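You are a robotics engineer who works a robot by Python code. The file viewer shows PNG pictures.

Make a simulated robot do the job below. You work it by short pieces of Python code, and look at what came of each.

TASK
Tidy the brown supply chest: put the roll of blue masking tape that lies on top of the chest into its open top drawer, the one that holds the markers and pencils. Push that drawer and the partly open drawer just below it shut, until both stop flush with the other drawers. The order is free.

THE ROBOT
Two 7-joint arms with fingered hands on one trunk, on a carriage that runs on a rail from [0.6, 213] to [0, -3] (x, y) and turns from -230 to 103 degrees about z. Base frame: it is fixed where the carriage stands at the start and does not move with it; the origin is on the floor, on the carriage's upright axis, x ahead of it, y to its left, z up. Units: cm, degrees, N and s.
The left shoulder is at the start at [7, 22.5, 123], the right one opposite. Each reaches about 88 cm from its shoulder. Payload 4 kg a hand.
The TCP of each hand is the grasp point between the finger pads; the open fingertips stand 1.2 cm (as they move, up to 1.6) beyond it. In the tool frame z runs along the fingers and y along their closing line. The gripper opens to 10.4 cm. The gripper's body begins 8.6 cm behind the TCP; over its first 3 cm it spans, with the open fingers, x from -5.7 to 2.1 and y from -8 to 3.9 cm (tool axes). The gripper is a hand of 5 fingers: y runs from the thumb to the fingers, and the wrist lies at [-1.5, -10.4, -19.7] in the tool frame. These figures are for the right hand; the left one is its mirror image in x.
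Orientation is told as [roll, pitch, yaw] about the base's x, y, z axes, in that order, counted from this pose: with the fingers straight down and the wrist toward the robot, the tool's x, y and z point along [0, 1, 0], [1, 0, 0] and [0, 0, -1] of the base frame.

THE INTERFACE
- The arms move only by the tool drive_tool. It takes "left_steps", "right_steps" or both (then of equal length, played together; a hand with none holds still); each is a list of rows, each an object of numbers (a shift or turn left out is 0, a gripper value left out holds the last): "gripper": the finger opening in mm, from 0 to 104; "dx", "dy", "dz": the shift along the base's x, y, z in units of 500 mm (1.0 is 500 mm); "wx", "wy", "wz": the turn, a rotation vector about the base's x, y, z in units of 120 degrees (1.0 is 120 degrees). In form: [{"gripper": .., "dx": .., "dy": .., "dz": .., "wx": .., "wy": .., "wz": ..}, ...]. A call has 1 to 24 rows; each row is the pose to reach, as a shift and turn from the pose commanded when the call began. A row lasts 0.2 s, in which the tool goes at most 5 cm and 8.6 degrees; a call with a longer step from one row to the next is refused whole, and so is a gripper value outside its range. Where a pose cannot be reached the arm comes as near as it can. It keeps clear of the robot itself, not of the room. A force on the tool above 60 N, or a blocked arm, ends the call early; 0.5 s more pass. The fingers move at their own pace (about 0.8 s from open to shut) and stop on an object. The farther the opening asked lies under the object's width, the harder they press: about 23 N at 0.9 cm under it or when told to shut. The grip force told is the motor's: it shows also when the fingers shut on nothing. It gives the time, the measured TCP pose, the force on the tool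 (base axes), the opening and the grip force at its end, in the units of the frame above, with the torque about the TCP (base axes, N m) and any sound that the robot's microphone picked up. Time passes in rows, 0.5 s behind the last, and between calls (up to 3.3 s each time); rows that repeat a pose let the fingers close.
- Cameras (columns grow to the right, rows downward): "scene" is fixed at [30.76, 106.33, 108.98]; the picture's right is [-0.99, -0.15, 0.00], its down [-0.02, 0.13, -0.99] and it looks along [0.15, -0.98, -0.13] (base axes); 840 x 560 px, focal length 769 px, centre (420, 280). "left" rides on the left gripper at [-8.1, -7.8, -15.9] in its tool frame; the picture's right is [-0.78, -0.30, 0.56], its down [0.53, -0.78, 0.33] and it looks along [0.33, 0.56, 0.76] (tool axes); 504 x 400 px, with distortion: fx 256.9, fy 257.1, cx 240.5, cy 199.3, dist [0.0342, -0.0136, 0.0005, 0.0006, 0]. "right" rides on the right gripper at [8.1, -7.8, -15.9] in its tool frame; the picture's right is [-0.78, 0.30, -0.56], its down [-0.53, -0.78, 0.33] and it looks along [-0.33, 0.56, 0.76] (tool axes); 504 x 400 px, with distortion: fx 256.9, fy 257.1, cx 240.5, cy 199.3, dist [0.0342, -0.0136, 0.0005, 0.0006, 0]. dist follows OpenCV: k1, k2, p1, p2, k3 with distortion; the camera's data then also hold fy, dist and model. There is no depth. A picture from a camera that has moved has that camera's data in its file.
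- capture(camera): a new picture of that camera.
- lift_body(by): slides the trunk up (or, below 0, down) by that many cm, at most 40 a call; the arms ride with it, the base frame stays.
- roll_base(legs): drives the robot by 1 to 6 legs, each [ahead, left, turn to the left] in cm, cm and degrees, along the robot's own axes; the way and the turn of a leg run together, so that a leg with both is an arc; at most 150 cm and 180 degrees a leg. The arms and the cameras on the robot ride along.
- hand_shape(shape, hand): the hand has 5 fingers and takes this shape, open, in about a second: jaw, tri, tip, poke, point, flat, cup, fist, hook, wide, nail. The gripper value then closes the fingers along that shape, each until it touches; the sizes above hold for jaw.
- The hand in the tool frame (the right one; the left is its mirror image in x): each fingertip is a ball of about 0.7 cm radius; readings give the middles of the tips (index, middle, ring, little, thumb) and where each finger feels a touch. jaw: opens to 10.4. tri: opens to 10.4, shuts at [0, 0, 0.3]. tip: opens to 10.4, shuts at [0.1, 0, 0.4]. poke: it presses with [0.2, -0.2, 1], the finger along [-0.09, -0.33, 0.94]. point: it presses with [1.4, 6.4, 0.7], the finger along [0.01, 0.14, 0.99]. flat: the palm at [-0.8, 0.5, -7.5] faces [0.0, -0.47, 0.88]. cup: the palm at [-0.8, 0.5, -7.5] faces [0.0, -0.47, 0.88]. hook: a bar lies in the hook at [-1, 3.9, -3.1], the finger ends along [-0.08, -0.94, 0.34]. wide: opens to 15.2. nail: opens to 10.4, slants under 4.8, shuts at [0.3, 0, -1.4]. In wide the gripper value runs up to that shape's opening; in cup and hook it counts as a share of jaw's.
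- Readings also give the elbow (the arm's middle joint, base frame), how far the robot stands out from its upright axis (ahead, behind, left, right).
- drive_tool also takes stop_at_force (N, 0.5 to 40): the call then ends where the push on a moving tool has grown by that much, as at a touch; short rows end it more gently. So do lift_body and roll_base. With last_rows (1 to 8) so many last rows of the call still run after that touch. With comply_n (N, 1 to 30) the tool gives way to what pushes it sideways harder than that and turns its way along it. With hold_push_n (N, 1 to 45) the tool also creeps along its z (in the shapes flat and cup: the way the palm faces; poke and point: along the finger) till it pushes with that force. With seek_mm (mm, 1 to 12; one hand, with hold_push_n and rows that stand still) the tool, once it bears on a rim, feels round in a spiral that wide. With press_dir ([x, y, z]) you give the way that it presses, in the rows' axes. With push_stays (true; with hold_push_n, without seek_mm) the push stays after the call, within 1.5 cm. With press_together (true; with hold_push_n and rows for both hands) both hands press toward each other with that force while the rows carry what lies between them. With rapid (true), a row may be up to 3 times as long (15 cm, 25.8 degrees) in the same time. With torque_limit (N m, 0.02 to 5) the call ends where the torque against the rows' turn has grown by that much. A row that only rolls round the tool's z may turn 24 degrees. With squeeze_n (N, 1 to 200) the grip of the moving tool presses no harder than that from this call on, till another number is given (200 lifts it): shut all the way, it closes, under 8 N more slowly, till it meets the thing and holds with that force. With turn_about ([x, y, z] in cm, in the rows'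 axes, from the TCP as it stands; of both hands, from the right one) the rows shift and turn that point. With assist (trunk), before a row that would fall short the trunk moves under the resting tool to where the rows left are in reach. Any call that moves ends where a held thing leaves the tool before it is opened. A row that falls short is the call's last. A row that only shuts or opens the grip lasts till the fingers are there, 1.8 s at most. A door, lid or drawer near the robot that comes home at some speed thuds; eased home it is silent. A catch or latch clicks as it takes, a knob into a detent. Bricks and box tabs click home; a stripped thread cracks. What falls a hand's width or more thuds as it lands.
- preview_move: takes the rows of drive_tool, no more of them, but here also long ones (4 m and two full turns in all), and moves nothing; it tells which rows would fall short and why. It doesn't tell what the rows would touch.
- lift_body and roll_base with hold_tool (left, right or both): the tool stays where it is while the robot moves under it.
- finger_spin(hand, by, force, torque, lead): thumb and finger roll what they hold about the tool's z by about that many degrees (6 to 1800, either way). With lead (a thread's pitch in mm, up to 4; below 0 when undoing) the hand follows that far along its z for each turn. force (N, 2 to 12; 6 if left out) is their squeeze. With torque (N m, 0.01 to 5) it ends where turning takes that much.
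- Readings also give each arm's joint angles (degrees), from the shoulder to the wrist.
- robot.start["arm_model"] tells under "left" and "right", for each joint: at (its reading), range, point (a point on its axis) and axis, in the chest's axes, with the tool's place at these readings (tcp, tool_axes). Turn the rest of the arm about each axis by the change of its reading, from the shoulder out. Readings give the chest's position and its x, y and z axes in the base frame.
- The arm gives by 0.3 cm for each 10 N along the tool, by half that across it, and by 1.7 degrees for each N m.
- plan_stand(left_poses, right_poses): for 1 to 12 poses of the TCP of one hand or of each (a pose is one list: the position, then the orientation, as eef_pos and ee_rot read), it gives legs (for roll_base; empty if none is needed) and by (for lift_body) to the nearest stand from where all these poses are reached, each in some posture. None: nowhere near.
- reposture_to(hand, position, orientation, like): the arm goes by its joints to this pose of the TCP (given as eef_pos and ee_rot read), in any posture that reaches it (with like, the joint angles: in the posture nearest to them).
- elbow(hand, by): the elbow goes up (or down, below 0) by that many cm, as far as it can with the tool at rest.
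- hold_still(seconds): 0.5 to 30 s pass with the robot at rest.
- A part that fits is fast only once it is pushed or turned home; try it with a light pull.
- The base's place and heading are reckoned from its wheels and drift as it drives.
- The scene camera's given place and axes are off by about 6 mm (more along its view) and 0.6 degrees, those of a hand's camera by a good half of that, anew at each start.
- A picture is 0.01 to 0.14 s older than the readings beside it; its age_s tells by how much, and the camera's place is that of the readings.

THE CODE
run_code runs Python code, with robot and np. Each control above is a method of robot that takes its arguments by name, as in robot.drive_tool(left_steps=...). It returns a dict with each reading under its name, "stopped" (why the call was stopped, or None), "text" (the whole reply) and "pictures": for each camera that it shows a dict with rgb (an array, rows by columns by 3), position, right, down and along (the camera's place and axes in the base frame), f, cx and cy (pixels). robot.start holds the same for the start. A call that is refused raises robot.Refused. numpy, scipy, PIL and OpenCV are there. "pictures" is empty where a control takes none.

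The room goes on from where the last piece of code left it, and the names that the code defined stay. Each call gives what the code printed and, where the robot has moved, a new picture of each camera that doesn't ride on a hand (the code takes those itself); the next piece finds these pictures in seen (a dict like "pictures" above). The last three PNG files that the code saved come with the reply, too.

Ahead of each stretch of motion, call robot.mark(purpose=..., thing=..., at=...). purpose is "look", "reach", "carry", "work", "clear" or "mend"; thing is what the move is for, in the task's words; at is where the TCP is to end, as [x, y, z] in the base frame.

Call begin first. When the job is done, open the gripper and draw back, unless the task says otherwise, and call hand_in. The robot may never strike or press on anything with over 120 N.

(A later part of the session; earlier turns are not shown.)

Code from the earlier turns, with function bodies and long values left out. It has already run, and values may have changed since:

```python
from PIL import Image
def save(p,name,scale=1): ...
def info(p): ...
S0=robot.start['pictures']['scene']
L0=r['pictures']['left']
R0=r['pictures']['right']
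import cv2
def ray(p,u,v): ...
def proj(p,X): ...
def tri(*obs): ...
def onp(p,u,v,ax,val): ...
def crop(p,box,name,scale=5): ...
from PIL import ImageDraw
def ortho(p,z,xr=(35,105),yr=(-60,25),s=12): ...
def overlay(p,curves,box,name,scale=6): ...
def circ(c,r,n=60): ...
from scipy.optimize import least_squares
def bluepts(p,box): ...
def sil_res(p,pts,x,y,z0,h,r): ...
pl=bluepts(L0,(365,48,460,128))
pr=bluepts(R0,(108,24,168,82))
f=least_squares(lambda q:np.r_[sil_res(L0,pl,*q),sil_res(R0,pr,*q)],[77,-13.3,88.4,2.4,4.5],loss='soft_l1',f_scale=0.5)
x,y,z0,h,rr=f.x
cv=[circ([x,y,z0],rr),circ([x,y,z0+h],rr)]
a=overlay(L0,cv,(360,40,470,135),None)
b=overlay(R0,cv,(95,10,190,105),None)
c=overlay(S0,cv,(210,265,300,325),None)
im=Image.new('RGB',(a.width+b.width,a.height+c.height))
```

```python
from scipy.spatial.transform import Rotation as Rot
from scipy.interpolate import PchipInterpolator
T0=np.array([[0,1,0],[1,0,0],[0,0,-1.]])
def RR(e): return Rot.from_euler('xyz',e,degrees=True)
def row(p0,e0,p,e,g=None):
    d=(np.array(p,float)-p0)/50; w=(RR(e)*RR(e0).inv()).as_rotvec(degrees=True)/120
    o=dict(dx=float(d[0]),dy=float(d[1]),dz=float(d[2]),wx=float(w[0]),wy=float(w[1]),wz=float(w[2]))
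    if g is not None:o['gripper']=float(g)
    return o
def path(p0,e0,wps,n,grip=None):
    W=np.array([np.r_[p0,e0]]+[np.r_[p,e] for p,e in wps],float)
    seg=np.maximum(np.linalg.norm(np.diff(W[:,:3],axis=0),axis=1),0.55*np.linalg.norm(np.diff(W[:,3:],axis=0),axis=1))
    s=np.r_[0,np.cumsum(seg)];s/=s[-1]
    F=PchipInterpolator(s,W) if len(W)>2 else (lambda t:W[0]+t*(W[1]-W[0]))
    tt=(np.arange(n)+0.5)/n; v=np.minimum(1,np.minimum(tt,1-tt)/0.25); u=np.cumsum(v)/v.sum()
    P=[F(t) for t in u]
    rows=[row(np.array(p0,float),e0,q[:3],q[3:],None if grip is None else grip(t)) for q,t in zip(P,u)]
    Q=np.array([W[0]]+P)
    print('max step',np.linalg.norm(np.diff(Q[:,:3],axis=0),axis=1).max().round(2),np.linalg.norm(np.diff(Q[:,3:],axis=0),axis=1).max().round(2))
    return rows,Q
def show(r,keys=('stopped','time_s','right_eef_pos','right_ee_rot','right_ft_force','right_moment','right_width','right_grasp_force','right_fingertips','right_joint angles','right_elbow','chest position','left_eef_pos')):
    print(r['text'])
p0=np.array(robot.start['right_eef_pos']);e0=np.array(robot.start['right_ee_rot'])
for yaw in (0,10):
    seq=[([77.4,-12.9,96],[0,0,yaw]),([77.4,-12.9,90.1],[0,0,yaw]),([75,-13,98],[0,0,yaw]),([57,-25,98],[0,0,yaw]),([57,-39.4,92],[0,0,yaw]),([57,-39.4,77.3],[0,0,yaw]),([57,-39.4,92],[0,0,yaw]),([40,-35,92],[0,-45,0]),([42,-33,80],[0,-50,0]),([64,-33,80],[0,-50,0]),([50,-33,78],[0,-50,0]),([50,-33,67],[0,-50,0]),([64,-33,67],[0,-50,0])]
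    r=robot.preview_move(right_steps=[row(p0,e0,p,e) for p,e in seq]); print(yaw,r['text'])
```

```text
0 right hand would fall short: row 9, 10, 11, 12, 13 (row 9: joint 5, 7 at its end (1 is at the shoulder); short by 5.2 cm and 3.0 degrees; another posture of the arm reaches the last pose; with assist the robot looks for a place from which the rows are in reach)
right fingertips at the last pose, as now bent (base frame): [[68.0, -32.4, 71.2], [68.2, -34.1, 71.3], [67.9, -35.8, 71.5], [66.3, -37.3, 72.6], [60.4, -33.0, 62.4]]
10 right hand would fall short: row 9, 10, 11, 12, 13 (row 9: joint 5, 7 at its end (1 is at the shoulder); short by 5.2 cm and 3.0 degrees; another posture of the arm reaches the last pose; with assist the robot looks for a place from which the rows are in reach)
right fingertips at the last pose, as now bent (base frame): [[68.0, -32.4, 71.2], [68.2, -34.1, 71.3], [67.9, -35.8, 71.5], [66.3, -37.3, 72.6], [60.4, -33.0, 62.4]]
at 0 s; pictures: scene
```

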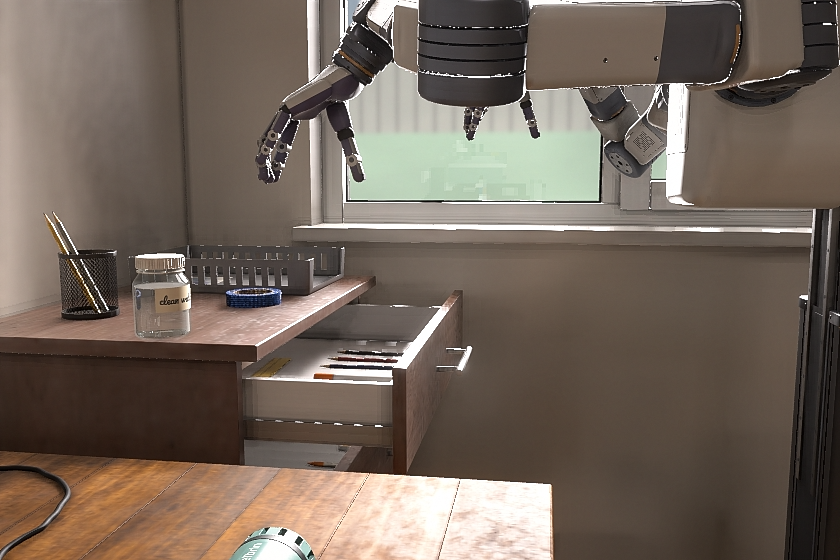

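```python
print('floor line',[onp(R0,u,v,2,0) for u,v in [(96,399),(130,328),(165,264)]])
print('sill corner',tri((R0,312,135),(S0,293.5,227)),tri((R0,304,138),(S0,293.5,227)))
print('table corner',[onp(S0,551,484,2,z) for z in (72,75,78)], [onp(L0,u,v,2,75) for u,v in [(300,399),(262,290),(225,200)]])
AM=robot.start['arm_model']['right']
AT=np.array(AM['at']);RG=np.array(AM['range']);PT=np.array(AM['point']);AX=np.array(AM['axis']);AX/=np.linalg.norm(AX,axis=1)[:,None]
def fk(q,chest=np.array([0,-0.04,122.98])):
    R=np.eye(3);t=np.zeros(3);pts=[]
    for i in range(7):
        pts.append(R@PT[i]+t+chest)
        Ri=Rot.from_rotvec(AX[i]*np.radians(q[i]-AT[i])).as_matrix()
        t=t+R@(PT[i]-Ri@PT[i]);R=R@Ri
    return R@np.array(AM['tcp'])+t+chest,R@np.array(AM['tool_axes']).T,np.array(pts)
def ikstep(q,p,e,chest=np.array([0,-0.04,122.98]),w=0.02):
    Rt=RR(e).as_matrix()@T0
    def res(x):
        P,R,_=fk(x,chest)
        return np.r_[P-p,Rot.from_matrix(R@Rt.T).as_rotvec(degrees=True)*0.5,w*(x-q)]
    s=least_squares(res,np.clip(q,RG[:,0]+1.01,RG[:,1]-1.01),bounds=(RG[:,0]+1,RG[:,1]-1))
    return s.x,np.linalg.norm(s.fun[:6])
def sim(q,seq,pe,chest=np.array([0,-0.04,122.98])):
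    for p,e in seq:
        a=np.r_[pe[0],pe[1]];b=np.r_[p,e]
        for t in np.linspace(0,1,7)[1:]:
            c=a+t*(b-a);q,er=ikstep(q,c[:3],c[3:],chest)
        print(p,e,q.round(0),'err',round(er,2),'elbow',fk(q,chest)[2][3].round(0),'w',fk(q,chest)[2][5].round(0))
        pe=(p,e)
    return q
seq=[([77.4,-12.9,96],[0,0,0]),([77.4,-12.9,90.1],[0,0,0]),([75,-13,98],[0,0,0]),([57,-25,98],[0,0,0]),([57,-39.4,92],[0,0,0]),([57,-39.4,77.3],[0,0,0]),([57,-39.4,92],[0,0,0])]
q7=sim(AT,seq,(p0,e0))
for pit in (-15,-30,-45):
    print(pit);sim(q7,[([40,-35,92],[0,pit,0]),([42,-33,81],[0,pit,0]),([64,-33,81],[0,pit,0]),([50,-33,78],[0,pit,0]),([50,-33,68],[0,pit,0]),([64,-33,68],[0,pit,0])],seq[-1])
```

```text
floor line [array([  9.99, -59.06,   0.  ]), array([ 35.16, -58.32,   0.  ]), array([ 66.05, -59.42,   0.  ])]
sill corner (array([ 82.47, -54.19,  98.8 ]), [0.47, 0.47]) (array([ 81.54, -52.83,  98.26]), [0.32, 0.32])
table corner [array([28.11, 15.35, 72.  ]), array([28.33, 22.73, 75.  ]), array([28.54, 30.11, 78.  ])] [array([47.77, 25.74, 75.  ]), array([66.34, 25.69, 75.  ]), array([91.6, 27.2, 75. ])]
[77.4, -12.9, 96] [0, 0, 0] [  65.   10.  -44.   53. -153.   70. -152.] err 0.08 elbow [ 38. -27. 110.] w [ 67. -14. 116.]
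[77.4, -12.9, 90.1] [0, 0, 0] [  61.    9.  -45.   48. -154.   63. -152.] err 0.0 elbow [ 37. -26. 108.] w [ 67. -14. 110.]
[75, -13, 98] [0, 0, 0] [  63.   13.  -43.   63. -152.   76. -150.] err 0.0 elbow [ 37. -29. 109.] w [ 65. -14. 118.]
[57, -25, 98] [0, 0, 0] [  39.   44.  -32.  112. -143.   88. -142.] err 0.01 elbow [ 24. -45. 104.] w [ 47. -26. 118.]
[57, -39.4, 92] [0, 0, 0] [  25.   58.  -23.  101. -132.   66. -157.] err 0.01 elbow [ 17. -51. 107.] w [ 47. -41. 112.]
[57, -39.4, 77.3] [0, 0, 0] [  17.   49.  -27.   87. -141.   49. -160.] err 0.01 elbow [ 16. -48. 102.] w [ 47. -41.  97.]
[57, -39.4, 92] [0, 0, 0] [  25.   58.  -23.  101. -132.   66. -157.] err 0.0 elbow [ 17. -51. 107.] w [ 47. -41. 112.]
-15
[40, -35, 92] [0, -15, 0] [ -40.   54.   20.  139. -156.   50. -141.] err 0.03 elbow [ -4. -51. 107.] w [ 25. -36. 108.]
[42, -33, 81] [0, -15, 0] [ -28.   31.    7.  124. -163.   44. -163.] err 0.04 elbow [ -5. -40.  96.] w [ 27. -35.  97.]
[64, -33, 81] [0, -15, 0] [  15.   27.   -9.   88. -159.   47. -170.] err 0.02 elbow [ 17. -37.  94.] w [ 49. -34.  97.]
[50, -33, 78] [0, -15, 0] [ -11.   29.   -1.  109. -163.   44. -166.] err 0.01 elbow [  3. -39.  93.] w [ 35. -34.  94.]
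[50, -33, 68] [0, -15, 0] [ -10.   25.   -5.   91. -163.   28. -171.] err 0.31 elbow [  4. -37.  92.] w [ 35. -35.  84.]
[64, -33, 68] [0, -15, 0] [  17.   24.  -17.   64. -160.   25. -171.] err 0.02 elbow [ 18. -36.  94.] w [ 49. -34.  84.]
-30
[40, -35, 92] [0, -30, 0] [ -43.   35.   21.  138. -163.   33. -155.] err 0.05 elbow [-10. -43. 102.] w [ 21. -37. 104.]
[42, -33, 81] [0, -30, 0] [ -34.   23.   10.  120. -163.   21. -171.] err 0.46 elbow [ -9. -36.  96.] w [ 23. -35.  93.]
[64, -33, 81] [0, -30, 0] [   8.   24.   -6.   89. -163.   27. -171.] err 0.27 elbow [ 13. -36.  92.] w [ 45. -35.  93.]
[50, -33, 78] [0, -30, 0] [ -18.   25.    3.  106. -163.   21. -171.] err 0.74 elbow [ -1. -37.  93.] w [ 31. -35.  90.]
[50, -33, 68] [0, -30, 0] [ -13.   24.   -5.   86. -163.    4. -171.] err 1.28 elbow [  2. -36.  92.] w [ 31. -36.  80.]
[64, -33, 68] [0, -30, 0] [  12.   22.  -14.   61. -163.    3. -171.] err 0.37 elbow [ 16. -35.  92.] w [ 45. -35.  80.]
-45
[40, -35, 92] [0, -45, 0] [ -45.   24.   20.  132. -163.   10. -167.] err 0.03 elbow [-13. -37. 100.] w [ 19. -37.  99.]
[42, -33, 81] [0, -45, 0] [ -37.   23.    8.  112. -163.   -5. -171.] err 1.56 elbow [-10. -36.  97.] w [ 21. -36.  88.]
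[64, -33, 81] [0, -45, 0] [   4.   24.   -6.   83. -163.    4. -171.] err 1.23 elbow [ 11. -36.  92.] w [ 43. -36.  88.]
[50, -33, 78] [0, -45, 0] [ -21.   24.    2.   99. -163.   -4. -171.] err 1.73 elbow [ -2. -37.  93.] w [ 29. -36.  85.]
[50, -33, 68] [0, -45, 0] [ -13.   23.   -7.   75. -163.  -22. -171.] err 1.98 elbow [  2. -36.  92.] w [ 29. -36.  75.]
[64, -33, 68] [0, -45, 0] [  13.   20.  -15.   49. -163.  -22. -171.] err 0.92 elbow [ 16. -34.  92.] w [ 43. -35.  74.]
at 0 s; pictures: none, as the robot has not moved
```

```python
crop(R0,(220,100,504,400),'a.png',4); crop(S0,(280,180,840,300),'b.png',3)
r=robot.preview_move(right_steps=[row(p0,e0,[77.4,-12.9,96],[0,0,0])]); print({k:v for k,v in r.items() if k!='pictures'})
```

```text
{'stopped': None, 'text': 'every row is in reach\nright fingertips at the last pose, as now bent (base frame): [[83.3, -12.3, 95.7], [83.4, -14.0, 95.6], [83.4, -15.7, 96.0], [83.2, -17.2, 97.9], [71.6, -12.9, 95.8]]', 'every row is in reach': '', 'right fingertips at the last pose, as now bent (base frame)': [[83.3, -12.3, 95.7], [83.4, -14.0, 95.6], [83.4, -15.7, 96.0], [83.2, -17.2, 97.9], [71.6, -12.9, 95.8]]}
at 0 s; pictures: scene, a.png, b.png
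```

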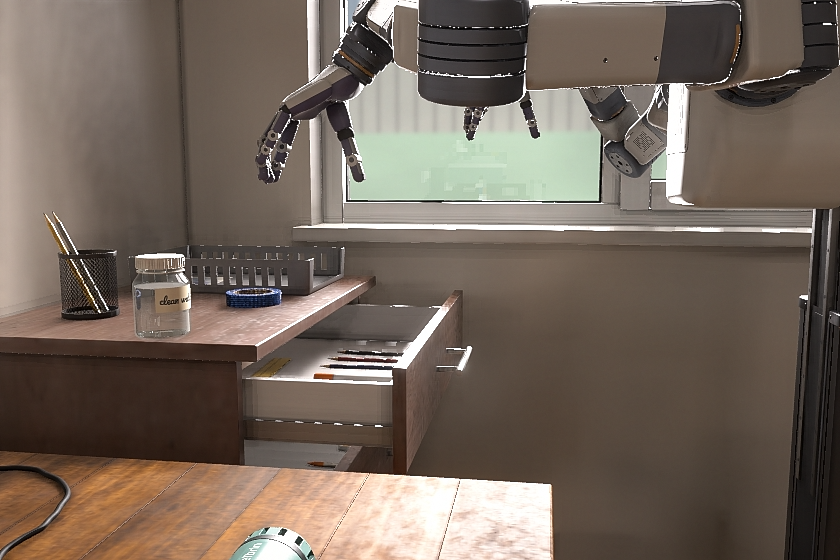

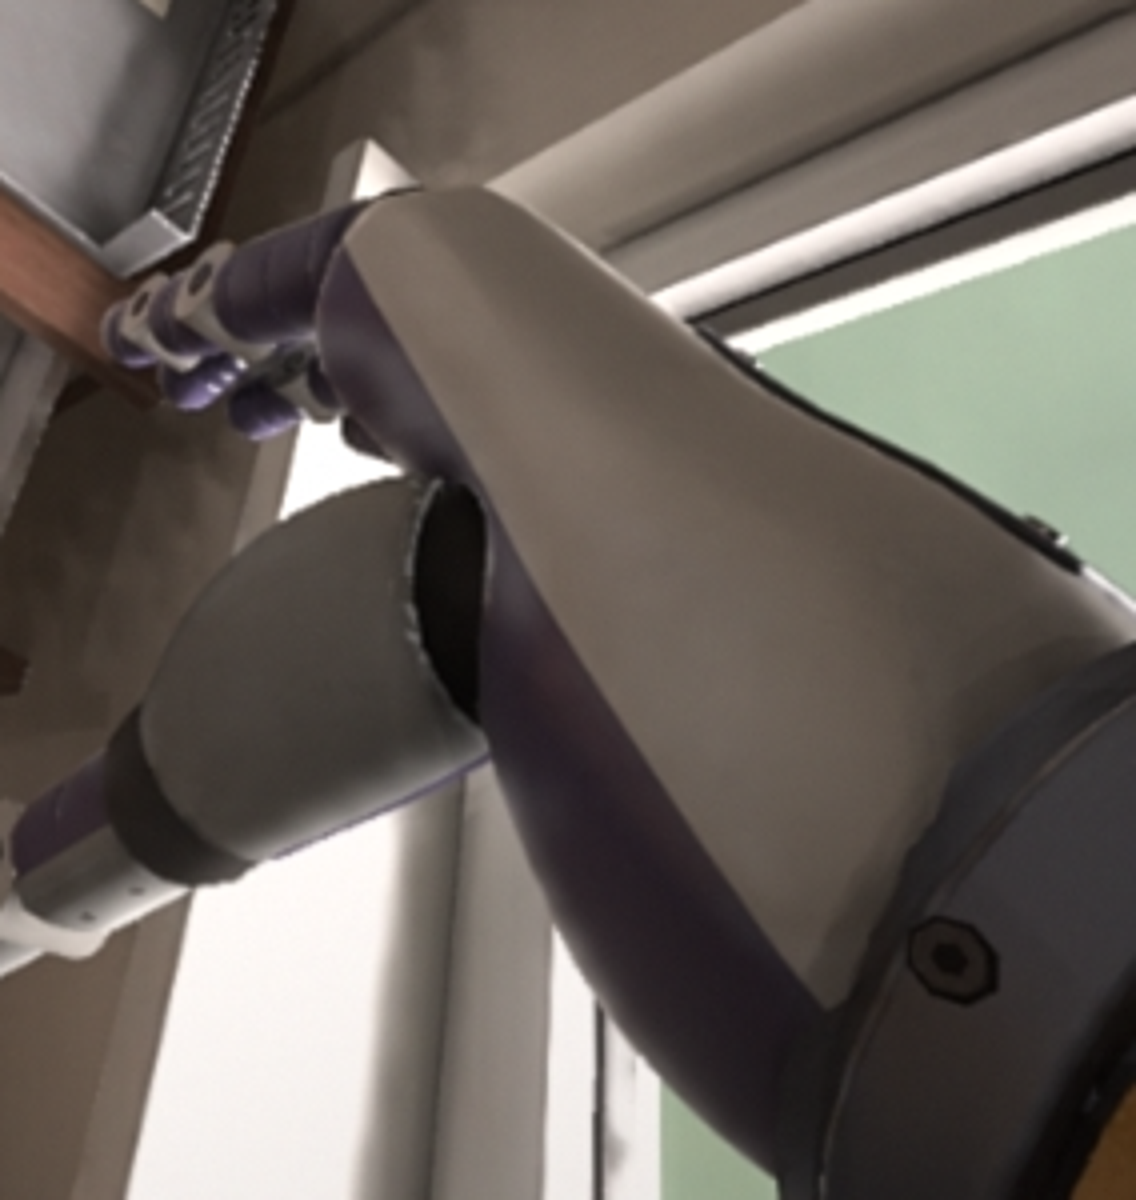

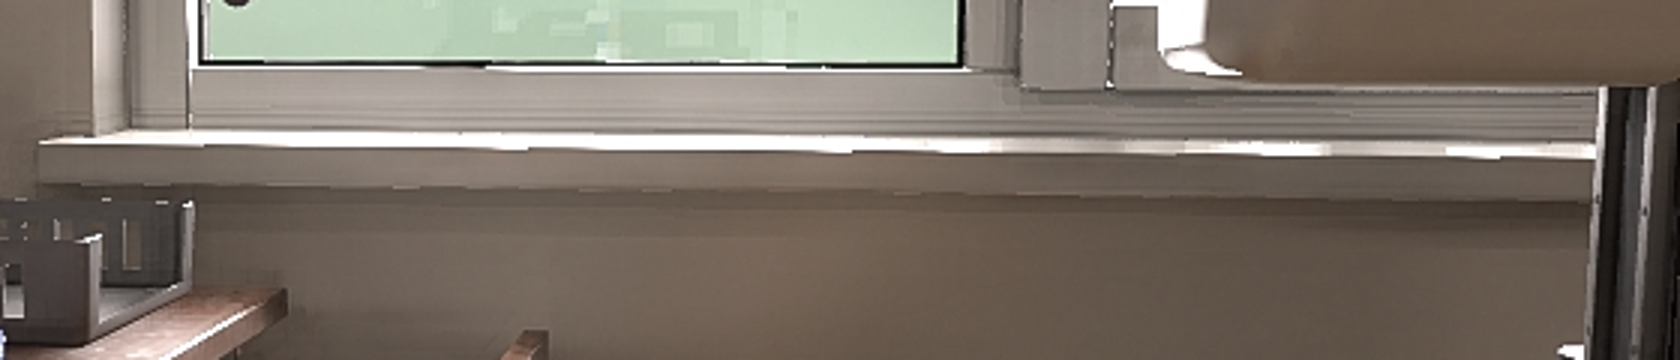

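```python
def family(p,e,chest,q0):
    Rt=RR(e).as_matrix()@T0;out=[]
    for q2 in (0,10,20,30,40,50,60,70,80):
        def res(x):
            P,R,_=fk(x,chest)
            return np.r_[P-p,Rot.from_matrix(R@Rt.T).as_rotvec(degrees=True)*0.5,(x[1]-q2)*0.3,0.0005*(x-q0)]
        s=least_squares(res,q0)
        if np.linalg.norm(s.fun[:7])<0.2: out.append((s.x.round(0).astype(int).tolist(),fk(s.x,chest)[2][3].round(0).astype(int).tolist()))
    return out
for by in (0,13):
    ch=np.array([0,by-0.04,122.98]);print('BASE',by)
    for p,e in [([77.4,-12.9,90.1],[0,0,0]),([57,-39.4,95],[0,0,0]),([57,-39.4,77.3],[0,0,0]),([40,-31,80],[0,-10,0]),([60,-31,66],[0,-10,0])]:
        print(p,e)
        for o in family(np.array(p),e,ch,np.array([20,35,-20,85,-145,55,-155.])): print('   ',o)
```

```text
BASE 0
[77.4, -12.9, 90.1] [0, 0, 0]
    ([56, 0, -19, 48, -173, 66, -164], [36, -22, 105])
    ([62, 10, -48, 48, -151, 62, -151], [37, -27, 108])
[57, -39.4, 95] [0, 0, 0]
    ([34, 0, 33, 103, -178, 100, -213], [27, -24, 96])
    ([29, 10, 24, 103, -167, 99, -201], [25, -29, 95])
    ([25, 20, 16, 103, -158, 95, -190], [22, -35, 95])
    ([23, 30, 8, 103, -149, 90, -180], [20, -40, 97])
    ([22, 40, -1, 103, -142, 84, -171], [19, -44, 100])
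    ([23, 50, -10, 103, -135, 77, -163], [18, -48, 103])
    ([28, 60, -23, 103, -129, 69, -156], [17, -52, 108])
    ([46, 70, -50, 103, -123, 58, -147], [17, -54, 115])
[57, -39.4, 77.3] [0, 0, 0]
    ([20, 0, 33, 87, -170, 72, -215], [20, -24, 92])
    ([15, 10, 21, 87, -162, 70, -202], [17, -29, 91])
    ([12, 20, 10, 87, -156, 66, -191], [16, -34, 92])
    ([11, 30, -1, 87, -150, 61, -181], [15, -40, 94])
    ([13, 40, -13, 87, -145, 55, -170], [15, -44, 98])
    ([18, 50, -29, 87, -140, 48, -159], [16, -48, 102])
    ([35, 60, -58, 87, -137, 38, -143], [18, -51, 108])
[40, -31, 80] [0, -10, 0]
    ([-21, 0, 20, 126, -159, 61, -198], [-4, -23, 91])
    ([-24, 10, 14, 126, -160, 57, -186], [-5, -29, 92])
    ([-27, 20, 9, 126, -162, 54, -174], [-5, -34, 94])
    ([-28, 30, 4, 126, -165, 51, -161], [-5, -40, 96])
    ([-28, 40, -2, 126, -170, 48, -148], [-3, -44, 99])
    ([-27, 50, -9, 126, -175, 47, -133], [-1, -48, 102])
    ([-23, 60, -18, 126, -180, 46, -118], [2, -52, 106])
    ([-11, 70, -35, 126, -186, 47, -102], [6, -54, 110])
[60, -31, 66] [0, -10, 0]
    ([13, 0, 19, 70, -163, 38, -209], [16, -23, 90])
    ([11, 10, 3, 70, -162, 35, -192], [15, -29, 90])
    ([12, 20, -12, 70, -163, 31, -173], [15, -34, 92])
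    ([16, 30, -30, 70, -167, 28, -151], [17, -39, 95])
    ([27, 40, -58, 70, -175, 26, -119], [20, -43, 99])
BASE 13
[77.4, -12.9, 90.1] [0, 0, 0]
    ([54, 0, 11, 50, -184, 66, -189], [36, -10, 105])
    ([54, 10, -11, 50, -166, 65, -178], [35, -15, 105])
    ([59, 20, -37, 50, -147, 61, -166], [35, -20, 108])
[57, -39.4, 95] [0, 0, 0]
    ([60, 0, 68, 86, -202, 94, -248], [37, -11, 107])
    ([44, 10, 48, 86, -179, 98, -229], [31, -17, 100])
    ([35, 20, 35, 86, -163, 96, -215], [26, -22, 98])
    ([29, 30, 25, 86, -149, 91, -203], [23, -27, 98])
    ([24, 40, 15, 86, -138, 84, -194], [19, -32, 100])
    ([22, 50, 5, 86, -128, 76, -187], [17, -36, 104])
    ([22, 60, -7, 86, -120, 67, -181], [15, -39, 108])
    ([29, 70, -24, 86, -111, 57, -175], [15, -41, 113])
[57, -39.4, 77.3] [0, 0, 0]
    ([57, 0, 90, 69, -201, 70, -262], [35, -12, 104])
    ([31, 10, 49, 69, -169, 73, -232], [25, -17, 95])
    ([23, 20, 31, 69, -154, 68, -218], [21, -22, 94])
    ([18, 30, 16, 69, -142, 62, -208], [18, -27, 96])
    ([16, 40, 2, 69, -131, 55, -198], [16, -31, 98])
    ([17, 50, -15, 69, -122, 46, -190], [15, -35, 102])
    ([26, 60, -39, 69, -111, 35, -182], [16, -38, 107])
[40, -31, 80] [0, -10, 0]
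    ([-7, 0, 46, 114, -143, 74, -223], [4, -11, 89])
    ([-16, 10, 37, 114, -139, 65, -211], [-1, -17, 91])
    ([-23, 20, 30, 114, -136, 56, -201], [-4, -22, 93])
    ([-29, 30, 25, 114, -136, 48, -190], [-5, -27, 97])
    ([-34, 40, 20, 114, -138, 40, -178], [-6, -32, 101])
    ([-38, 50, 16, 114, -143, 33, -163], [-5, -36, 105])
    ([-42, 60, 12, 114, -152, 27, -145], [-3, -39, 109])
    ([-47, 70, 8, 114, -167, 23, -121], [0, -42, 114])
    ([-51, 80, 6, 114, -186, 23, -94], [4, -43, 118])
[60, -31, 66] [0, -10, 0]
    ([29, 0, 57, 56, -160, 48, -249], [25, -11, 94])
    ([20, 10, 30, 56, -146, 41, -231], [20, -16, 92])
    ([16, 20, 10, 56, -137, 34, -216], [18, -22, 93])
    ([16, 30, -9, 56, -131, 26, -202], [17, -26, 95])
    ([21, 40, -33, 56, -128, 18, -182], [18, -31, 99])
    ([45, 50, -89, 56, -196, 7, -74], [24, -34, 106])
at 0 s; pictures: none, as the robot has not moved
```

```python
ch=np.array([0,-0.04,122.98])
for pz in (98,104):
  for o in family(np.array([76,-13,pz]),[0,0,0],ch,np.array([56,10,-30,55,15,-70,20.])): print(pz,o)
for tgt,like in [([76,-13,100],[56,5,-25,58,12,-80,18.]),([66,-17,104],[50,15,-10,90,15,-100,5.])]:
    qg,er=ikstep(np.array(like),np.array(tgt),[0,0,0],w=0.001);print(qg.round(0),er)
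    for t in np.linspace(0,1,11):
        P,R,pts=fk(AT+t*(qg-AT));a=np.array(tgt)-p0;u=np.clip((P-p0)@a/(a@a),0,1)
        print(round(t,1),P.round(0),'off',np.linalg.norm(P-p0-u*a).round(0),'z',R[:,2].round(2),'y',R[:,1].round(2),'elbow',pts[3].round(0),'wr',pts[5].round(0))
```

```text
98 ([57, 0, -16, 59, 6, -79, 14], [37, -22, 106])
98 ([62, 10, -37, 59, 23, -76, 26], [38, -27, 109])
98 ([78, 20, -75, 59, 50, -64, 42], [39, -32, 116])
104 ([63, 0, -16, 60, 7, -85, 14], [38, -22, 109])
104 ([68, 10, -37, 60, 25, -82, 26], [39, -27, 112])
104 ([82, 20, -72, 60, 53, -70, 40], [39, -32, 119])
[ 60.   4. -24.  60.  13. -80.  19.] 5.334031375836512e-06
0.0 [ 38. -36. 117.] off 0.0 z [ 0.  0. -1.] y [ 1. -0.  0.] elbow [ 12. -55. 115.] wr [ 27. -37. 136.]
0.1 [ 42. -28. 121.] off 8.0 z [ 0.04  0.59 -0.81] y [ 1.   -0.03  0.03] elbow [ 14. -54. 112.] wr [ 31. -40. 135.]
0.2 [ 46. -23. 129.] off 17.0 z [ 0.    0.96 -0.27] y [ 1.   -0.02 -0.08] elbow [ 17. -52. 109.] wr [ 35. -43. 133.]
0.3 [ 50. -25. 138.] off 25.0 z [-0.03  0.92  0.39] y [ 0.97  0.13 -0.22] elbow [ 20. -50. 107.] wr [ 40. -44. 131.]
0.4 [ 55. -31. 144.] off 32.0 z [0.04 0.49 0.87] y [ 0.88  0.4  -0.26] elbow [ 23. -47. 105.] wr [ 44. -43. 128.]
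0.5 [ 63. -38. 143.] off 35.0 z [ 0.23 -0.11  0.97] y [ 0.75  0.66 -0.11] elbow [ 26. -44. 104.] wr [ 49. -42. 126.]
0.6 [ 71. -42. 137.] off 36.0 z [ 0.5  -0.58  0.65] y [0.63 0.75 0.18] elbow [ 29. -40. 104.] wr [ 54. -38. 124.]
0.7 [ 78. -41. 127.] off 33.0 z [ 0.68 -0.73  0.08] y [0.63 0.63 0.45] elbow [ 32. -36. 104.] wr [ 58. -34. 122.]
0.8 [ 82. -34. 116.] off 25.0 z [ 0.65 -0.58 -0.49] y [0.75 0.39 0.54] elbow [ 34. -32. 105.] wr [ 61. -28. 121.]
0.9 [ 81. -24. 106.] off 13.0 z [ 0.4  -0.28 -0.87] y [0.92 0.15 0.37] elbow [ 36. -28. 106.] wr [ 64. -22. 120.]
1.0 [ 76. -13. 100.] off 0.0 z [ 0. -0. -1.] y [1. 0. 0.] elbow [ 37. -24. 108.] wr [ 66. -14. 120.]
[  48.    7.  -14.   92.   10. -101.   15.] 3.8338163092927704e-05
0.0 [ 38. -36. 117.] off 0.0 z [ 0.  0. -1.] y [ 1. -0.  0.] elbow [ 12. -55. 115.] wr [ 27. -37. 136.]
0.1 [ 42. -26. 121.] off 9.0 z [ 0.06  0.58 -0.82] y [1.   0.   0.08] elbow [ 14. -54. 112.] wr [ 30. -39. 135.]
0.2 [ 43. -21. 129.] off 19.0 z [-0.    0.95 -0.3 ] y [1.   0.01 0.03] elbow [ 16. -52. 109.] wr [ 33. -40. 133.]
0.3 [ 45. -22. 139.] off 27.0 z [-0.09  0.93  0.36] y [ 0.99  0.13 -0.08] elbow [ 18. -50. 106.] wr [ 36. -41. 131.]
0.4 [ 48. -28. 146.] off 32.0 z [-0.09  0.5   0.86] y [ 0.93  0.36 -0.11] elbow [ 21. -47. 104.] wr [ 39. -40. 130.]
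0.5 [ 53. -36. 147.] off 34.0 z [ 0.07 -0.13  0.99] y [0.81 0.58 0.02] elbow [ 23. -44. 103.] wr [ 43. -39. 128.]
0.6 [ 61. -43. 141.] off 34.0 z [ 0.34 -0.64  0.69] y [0.7  0.66 0.27] elbow [ 26. -41. 102.] wr [ 46. -36. 126.]
0.7 [ 68. -43. 131.] off 31.0 z [ 0.56 -0.82  0.12] y [0.67 0.54 0.51] elbow [ 28. -38. 101.] wr [ 49. -33. 125.]
0.8 [ 72. -38. 120.] off 24.0 z [ 0.59 -0.66 -0.47] y [0.77 0.29 0.57] elbow [ 30. -34. 101.] wr [ 52. -29. 124.]
0.9 [ 71. -28. 110.] off 13.0 z [ 0.39 -0.31 -0.87] y [0.92 0.09 0.38] elbow [ 32. -30. 101.] wr [ 54. -24. 124.]
1.0 [ 66. -17. 104.] off 0.0 z [-0.  0. -1.] y [ 1.  0. -0.] elbow [ 33. -26. 102.] wr [ 56. -18. 124.]
at 0 s; pictures: none, as the robot has not moved
```

```python
robot.mark(purpose="reach",thing="roll of blue masking tape",at=[77.4,-12.9,90.2])
rows,Q=path(p0,e0,[([62,-20,106],[0,0,0]),([77.2,-12.9,95],[0,0,0])],16)
r=robot.drive_tool(right_steps=rows);print(r['text'])
cur=(np.array([77.2,-12.9,95.]),np.zeros(3))
R1=robot.capture(camera='right')['pictures']['right'];L1=robot.capture(camera='left')['pictures']['left']
save(R1,'a.png',2);save(L1,'b.png',2)
```

```text
max step 4.28 0.03
time_s: 3.7
left_eef_pos: [60.03, 9.13, 109.07]
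left_ee_rot: [0.0, 0.0, 0.0]
left_ft_force: [-1.0, 0.1, 0.8]
left_moment: [-0.03, 0.02, -0.01]
left_width: 10.36
left_grasp_force: 0.1
left_shape: jaw
left_fingertips: [[-0.63, 5.73, 0.35], [1.15, 6.03, 0.48], [2.78, 6.02, -0.09], [4.26, 5.66, -1.84], [0.08, -5.9, 0.22]]
left_joint angles: [83.3, 31.6, -71.3, 102.0, 53.3, -90.8, 63.9]
left_elbow: [36.77, 38.47, 120.07]
right_eef_pos: [77.27, -12.98, 94.92]
right_ee_rot: [0.0, 0.0, -0.1]
right_ft_force: [0.5, -0.6, -0.6]
right_moment: [0.02, -0.03, 0.0]
right_width: 10.36
right_grasp_force: 0.0
right_shape: jaw
right_fingertips: [[0.6, 5.87, 0.3], [-1.07, 5.86, 0.39], [-2.79, 5.9, 0.02], [-4.25, 5.71, -1.98], [-0.01, -5.94, 0.17]]
right_joint angles: [69.5, 14.5, -59.7, 52.4, -140.8, 64.8, -145.8]
right_elbow: [38.69, -29.21, 112.46]
right joints allow a turn about the tool's z of: [50.0, -20.0]
trunk travel left (down, up): [-72.5, 21.5]
robot x, y, heading: [-0.04, -0.09, -0.0]
stands out: [84.9, 22.8, 235.0, 37.4]
chest position: [0.01, -0.03, 122.96]
chest axes: [[1.0, 0.0, -0.0001], [0.0, 1.0, -0.0001], [0.0001, 0.0001, 1.0]]
at 4 s; pictures: scene, a.png, b.png
```

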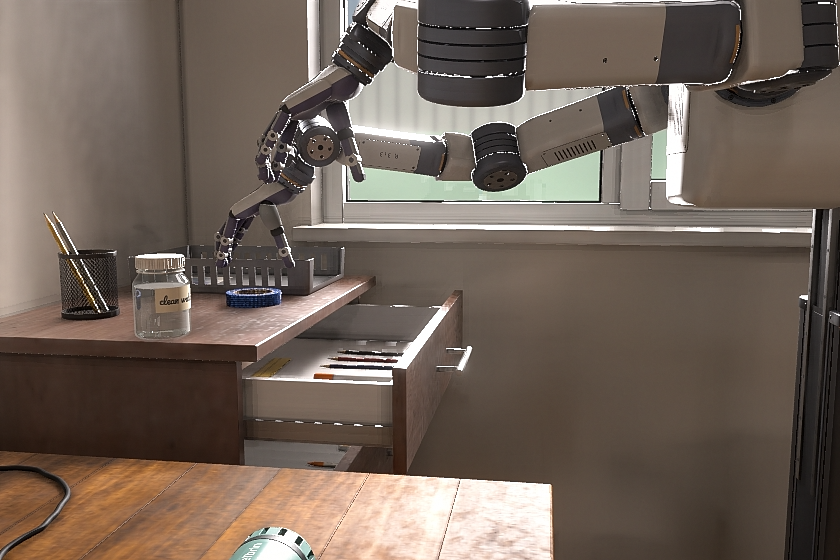

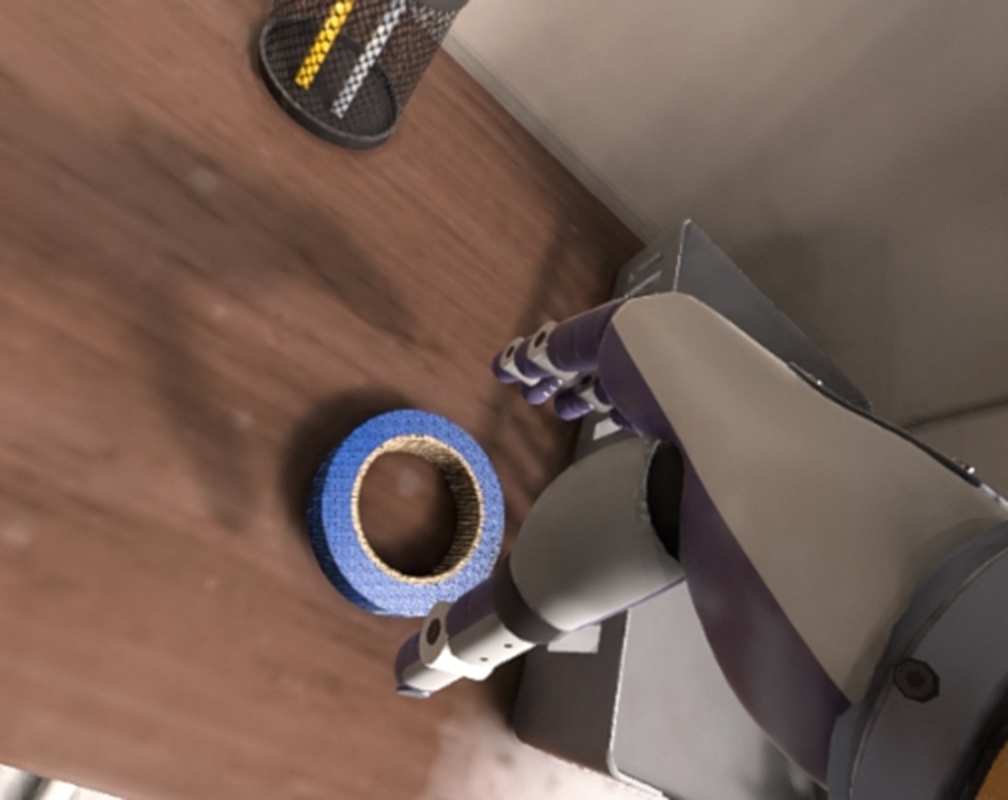

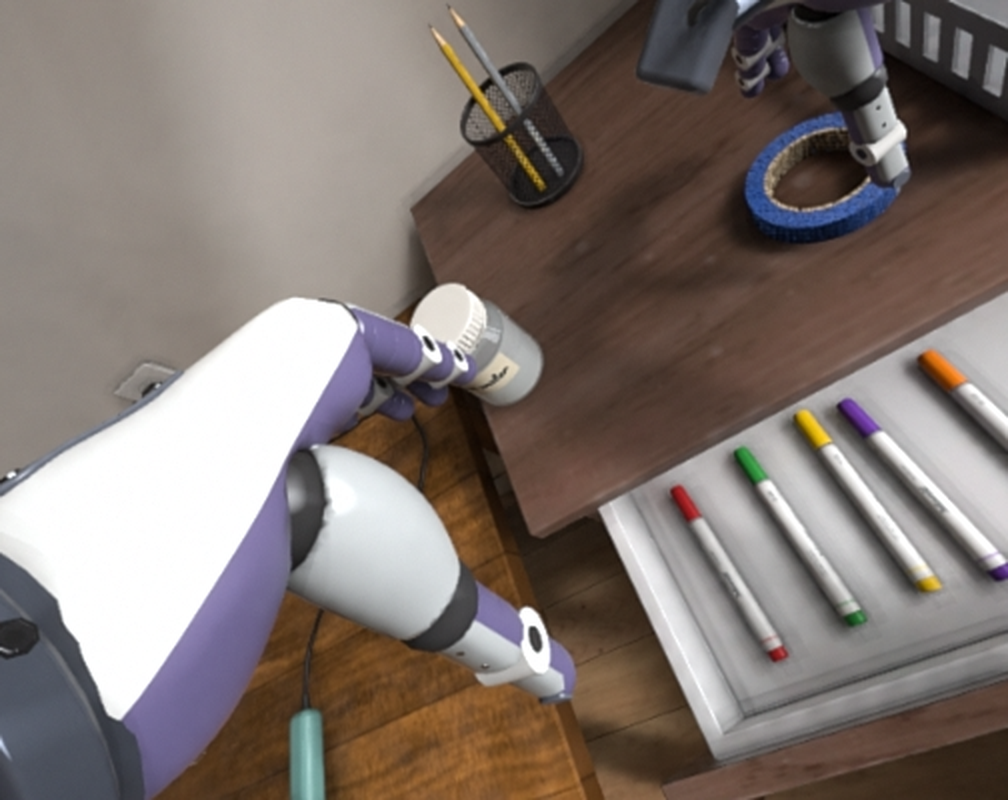

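```python
S1=seen['scene']
p1=bluepts(R1,(148,198,258,314))
def sil_res2(p,pts,x,y,z0,h,r,mask=None):
    e=sil_res(p,pts,x,y,z0,h,r); return e if mask is None else e[mask]
ang=np.arange(36)*10; mk=~((ang>=20)&(ang<=85))
for use in ('all','R'):
    f=least_squares(lambda q:np.r_[sil_res(L0,pl,*q)*(use=='all'),sil_res(R0,pr,*q),sil_res2(R1,p1,*q,mask=mk)],[77,-13.3,88.4,2.4,4.5],loss='soft_l1',f_scale=0.5)
    print(use,f.x.round(2),np.abs(f.fun).mean())
x,y,z0,h,rr=f.x
tcp=np.array(r['right_eef_pos']);Rt=RR(r['right_ee_rot']).as_matrix()@T0
tips=tcp+np.array(r['right_fingertips'])@Rt.T;print(tips.round(2))
def ball(p,c,rad=0.7):
    t=np.linspace(0,2*np.pi,24);d=c-p['position'];d/=np.linalg.norm(d);a=np.cross(d,[0.1,0.2,1]);a/=np.linalg.norm(a);b=np.cross(d,a)
    return c+rad*(np.outer(np.cos(t),a)+np.outer(np.sin(t),b))
cv=[circ([x,y,z0],rr),circ([x,y,z0+h],rr)]
overlay(R1,cv+[ball(R1,t) for t in tips],(140,150,320,360),'a.png',5)
overlay(L1,cv+[ball(L1,t) for t in tips],(340,0,490,135),'b.png',6)
overlay(S1,cv+[ball(S1,t) for t in tips],(200,170,330,320),'c.png',7)
```

```text
all [ 77.63 -13.27  88.72   1.64   4.64] 0.903101455228273
R [ 77.81 -13.12  88.35   1.85   4.55] 0.29650631417503776
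[[ 83.14 -12.39  94.62]
 [ 83.13 -14.06  94.53]
 [ 83.17 -15.78  94.9 ]
 [ 82.97 -17.24  96.9 ]
 [ 71.33 -12.98  94.75]]
at 4 s; pictures: a.png, b.png, c.png
```

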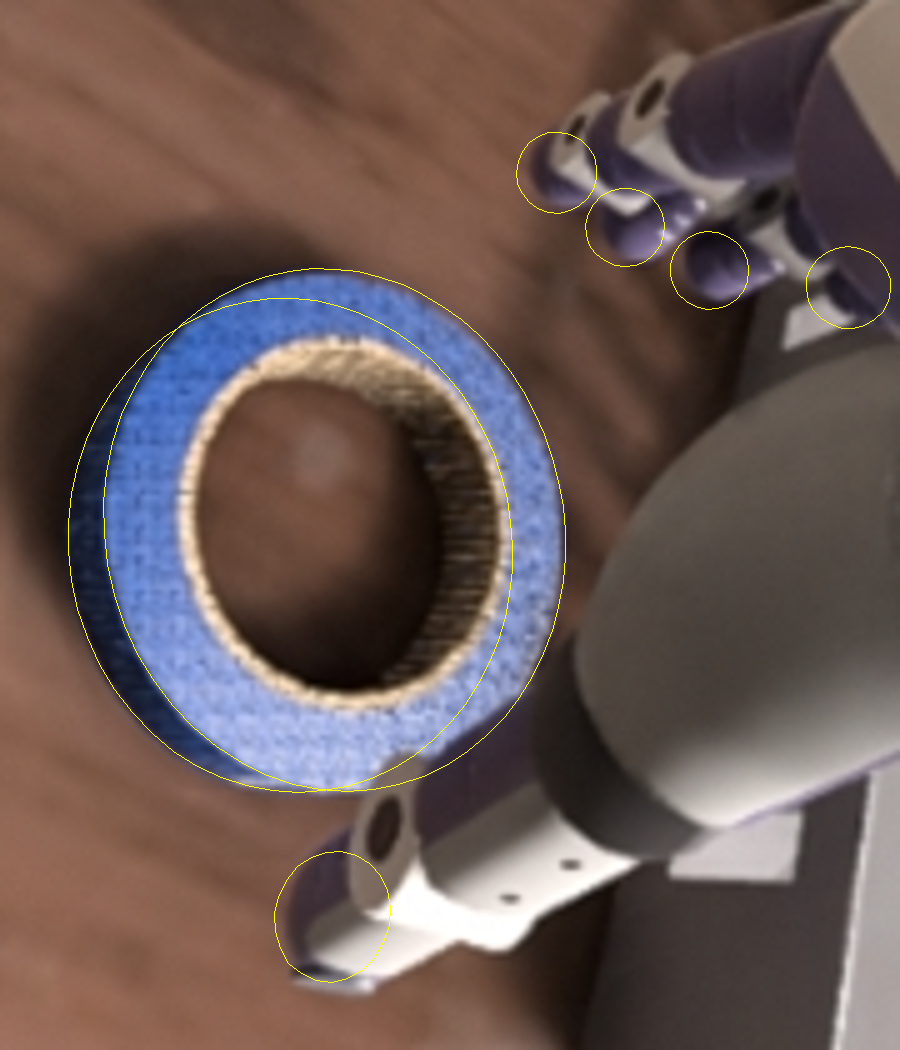

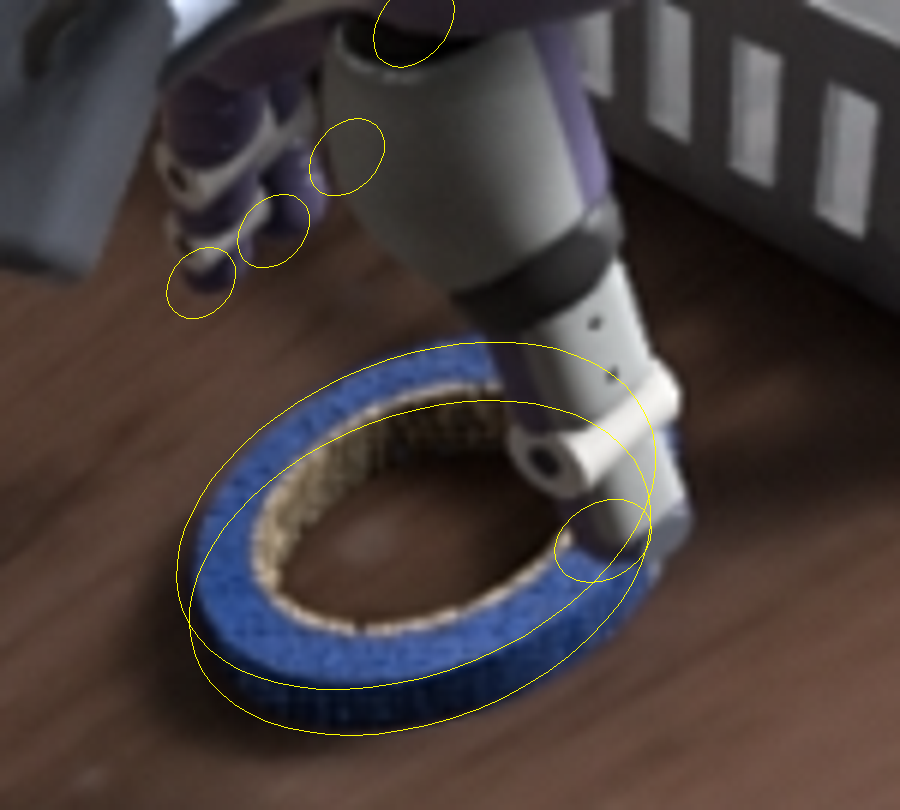

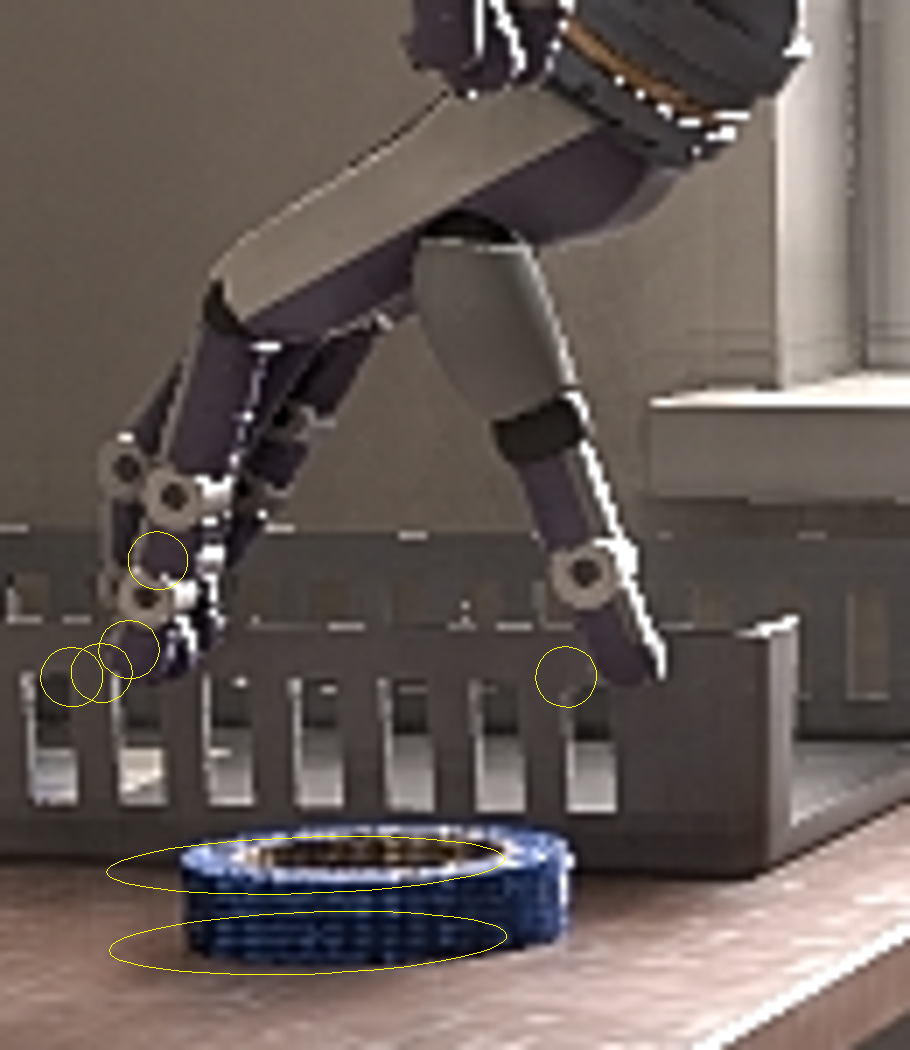

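```python
tg=np.array([77.65,-12.65,89.9])
rows,Q=path(cur[0],cur[1],[([77.62,-12.68,92.6],[0,0,0]),(tg,[0,0,0])],6)
r=robot.drive_tool(right_steps=rows,stop_at_force=6)
def brief(r,side='right'):
    for k in ['stopped','time_s']+[side+'_'+s for s in ('eef_pos','ee_rot','ft_force','moment','width','grasp_force','fingertips','joint angles','elbow')]+['chest position']: print(k,r.get(k))
    for l in r['text'].split('\n'):
        if any(w in l for w in ('touch','sound','heard','short','mean','stop','left the')): print('  >',l)
brief(r)
if r['stopped'] is None:
    cur=(tg,np.zeros(3))
    r=robot.drive_tool(right_steps=[dict(gripper=75)],squeeze_n=12);print(r['text'])
R2=robot.capture(camera='right')['pictures']['right'];L2=robot.capture(camera='left')['pictures']['left']
crop(R2,(140,130,370,370),'a.png',4);crop(L2,(330,0,504,150),'b.png',5)
S2=robot.capture(camera='scene')['pictures']['scene'];crop(S2,(190,200,330,330),'c.png',7)
```

```text
max step 1.11 0.0
stopped None
time_s 6.4
right_eef_pos [77.78, -12.76, 89.88]
right_ee_rot [0.0, -0.1, -0.1]
right_ft_force [0.9, 1.0, 0.0]
right_moment [0.0, 0.01, 0.0]
right_width 10.36
right_grasp_force 0.1
right_fingertips [[0.6, 5.87, 0.3], [-1.07, 5.86, 0.39], [-2.79, 5.9, 0.02], [-4.25, 5.71, -1.98], [-0.01, -5.94, 0.17]]
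right_joint angles [67.8, 12.5, -63.8, 46.2, -140.1, 57.5, -145.1]
right_elbow [38.5, -28.31, 111.26]
chest position [0.08, -0.03, 122.83]
time_s: 7.8
left_eef_pos: [60.02, 9.12, 109.06]
left_ee_rot: [0.0, 0.0, 0.0]
left_ft_force: [-0.7, -0.1, 1.0]
left_mean force: [0.06, -0.18, 0.05]
left_moment: [-0.02, 0.0, 0.02]
left_width: 10.36
left_grasp_force: 0.0
left_shape: jaw
left_fingertips: [[-0.63, 5.73, 0.35], [1.15, 6.03, 0.48], [2.78, 6.02, -0.09], [4.26, 5.66, -1.84], [0.08, -5.9, 0.22]]
left_joint angles: [83.4, 31.6, -71.3, 102.0, 53.3, -90.8, 63.9]
left_elbow: [36.77, 38.47, 120.07]
right_eef_pos: [77.78, -12.76, 89.88]
right_ee_rot: [0.0, -0.1, -0.1]
right_ft_force: [0.4, 0.4, -0.4]
right_mean force: [-0.03, 0.05, 0.12]
right_moment: [0.01, 0.04, 0.02]
right_width: 8.33
right_grasp_force: 12.1
right_shape: jaw
right_fingertips: [[0.65, 4.75, 0.44], [-1.14, 4.88, 0.42], [-2.76, 4.28, 0.01], [-4.2, 4.42, -1.32], [0.02, -4.77, 0.34]]
right_touch: [[0.65, 4.36, 0.23], [-1.11, 4.35, 0.42], [-2.49, 3.84, 0.03], -, [-0.05, -4.31, 0.18]]
right_joint angles: [67.8, 12.5, -63.8, 46.2, -140.1, 57.5, -145.1]
right_elbow: [38.5, -28.31, 111.26]
right joints allow a turn about the tool's z of: [40.0, -20.0]
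trunk travel left (down, up): [-72.5, 21.5]
robot x, y, heading: [-0.04, -0.09, -0.0]
stands out: [85.1, 22.8, 235.0, 36.0]
chest position: [0.08, -0.04, 122.83]
chest axes: [[1.0, 0.0, 0.0], [0.0, 1.0, 0.0], [0.0, 0.0, 1.0]]
at 8 s; pictures: scene, a.png, b.png, c.png
```

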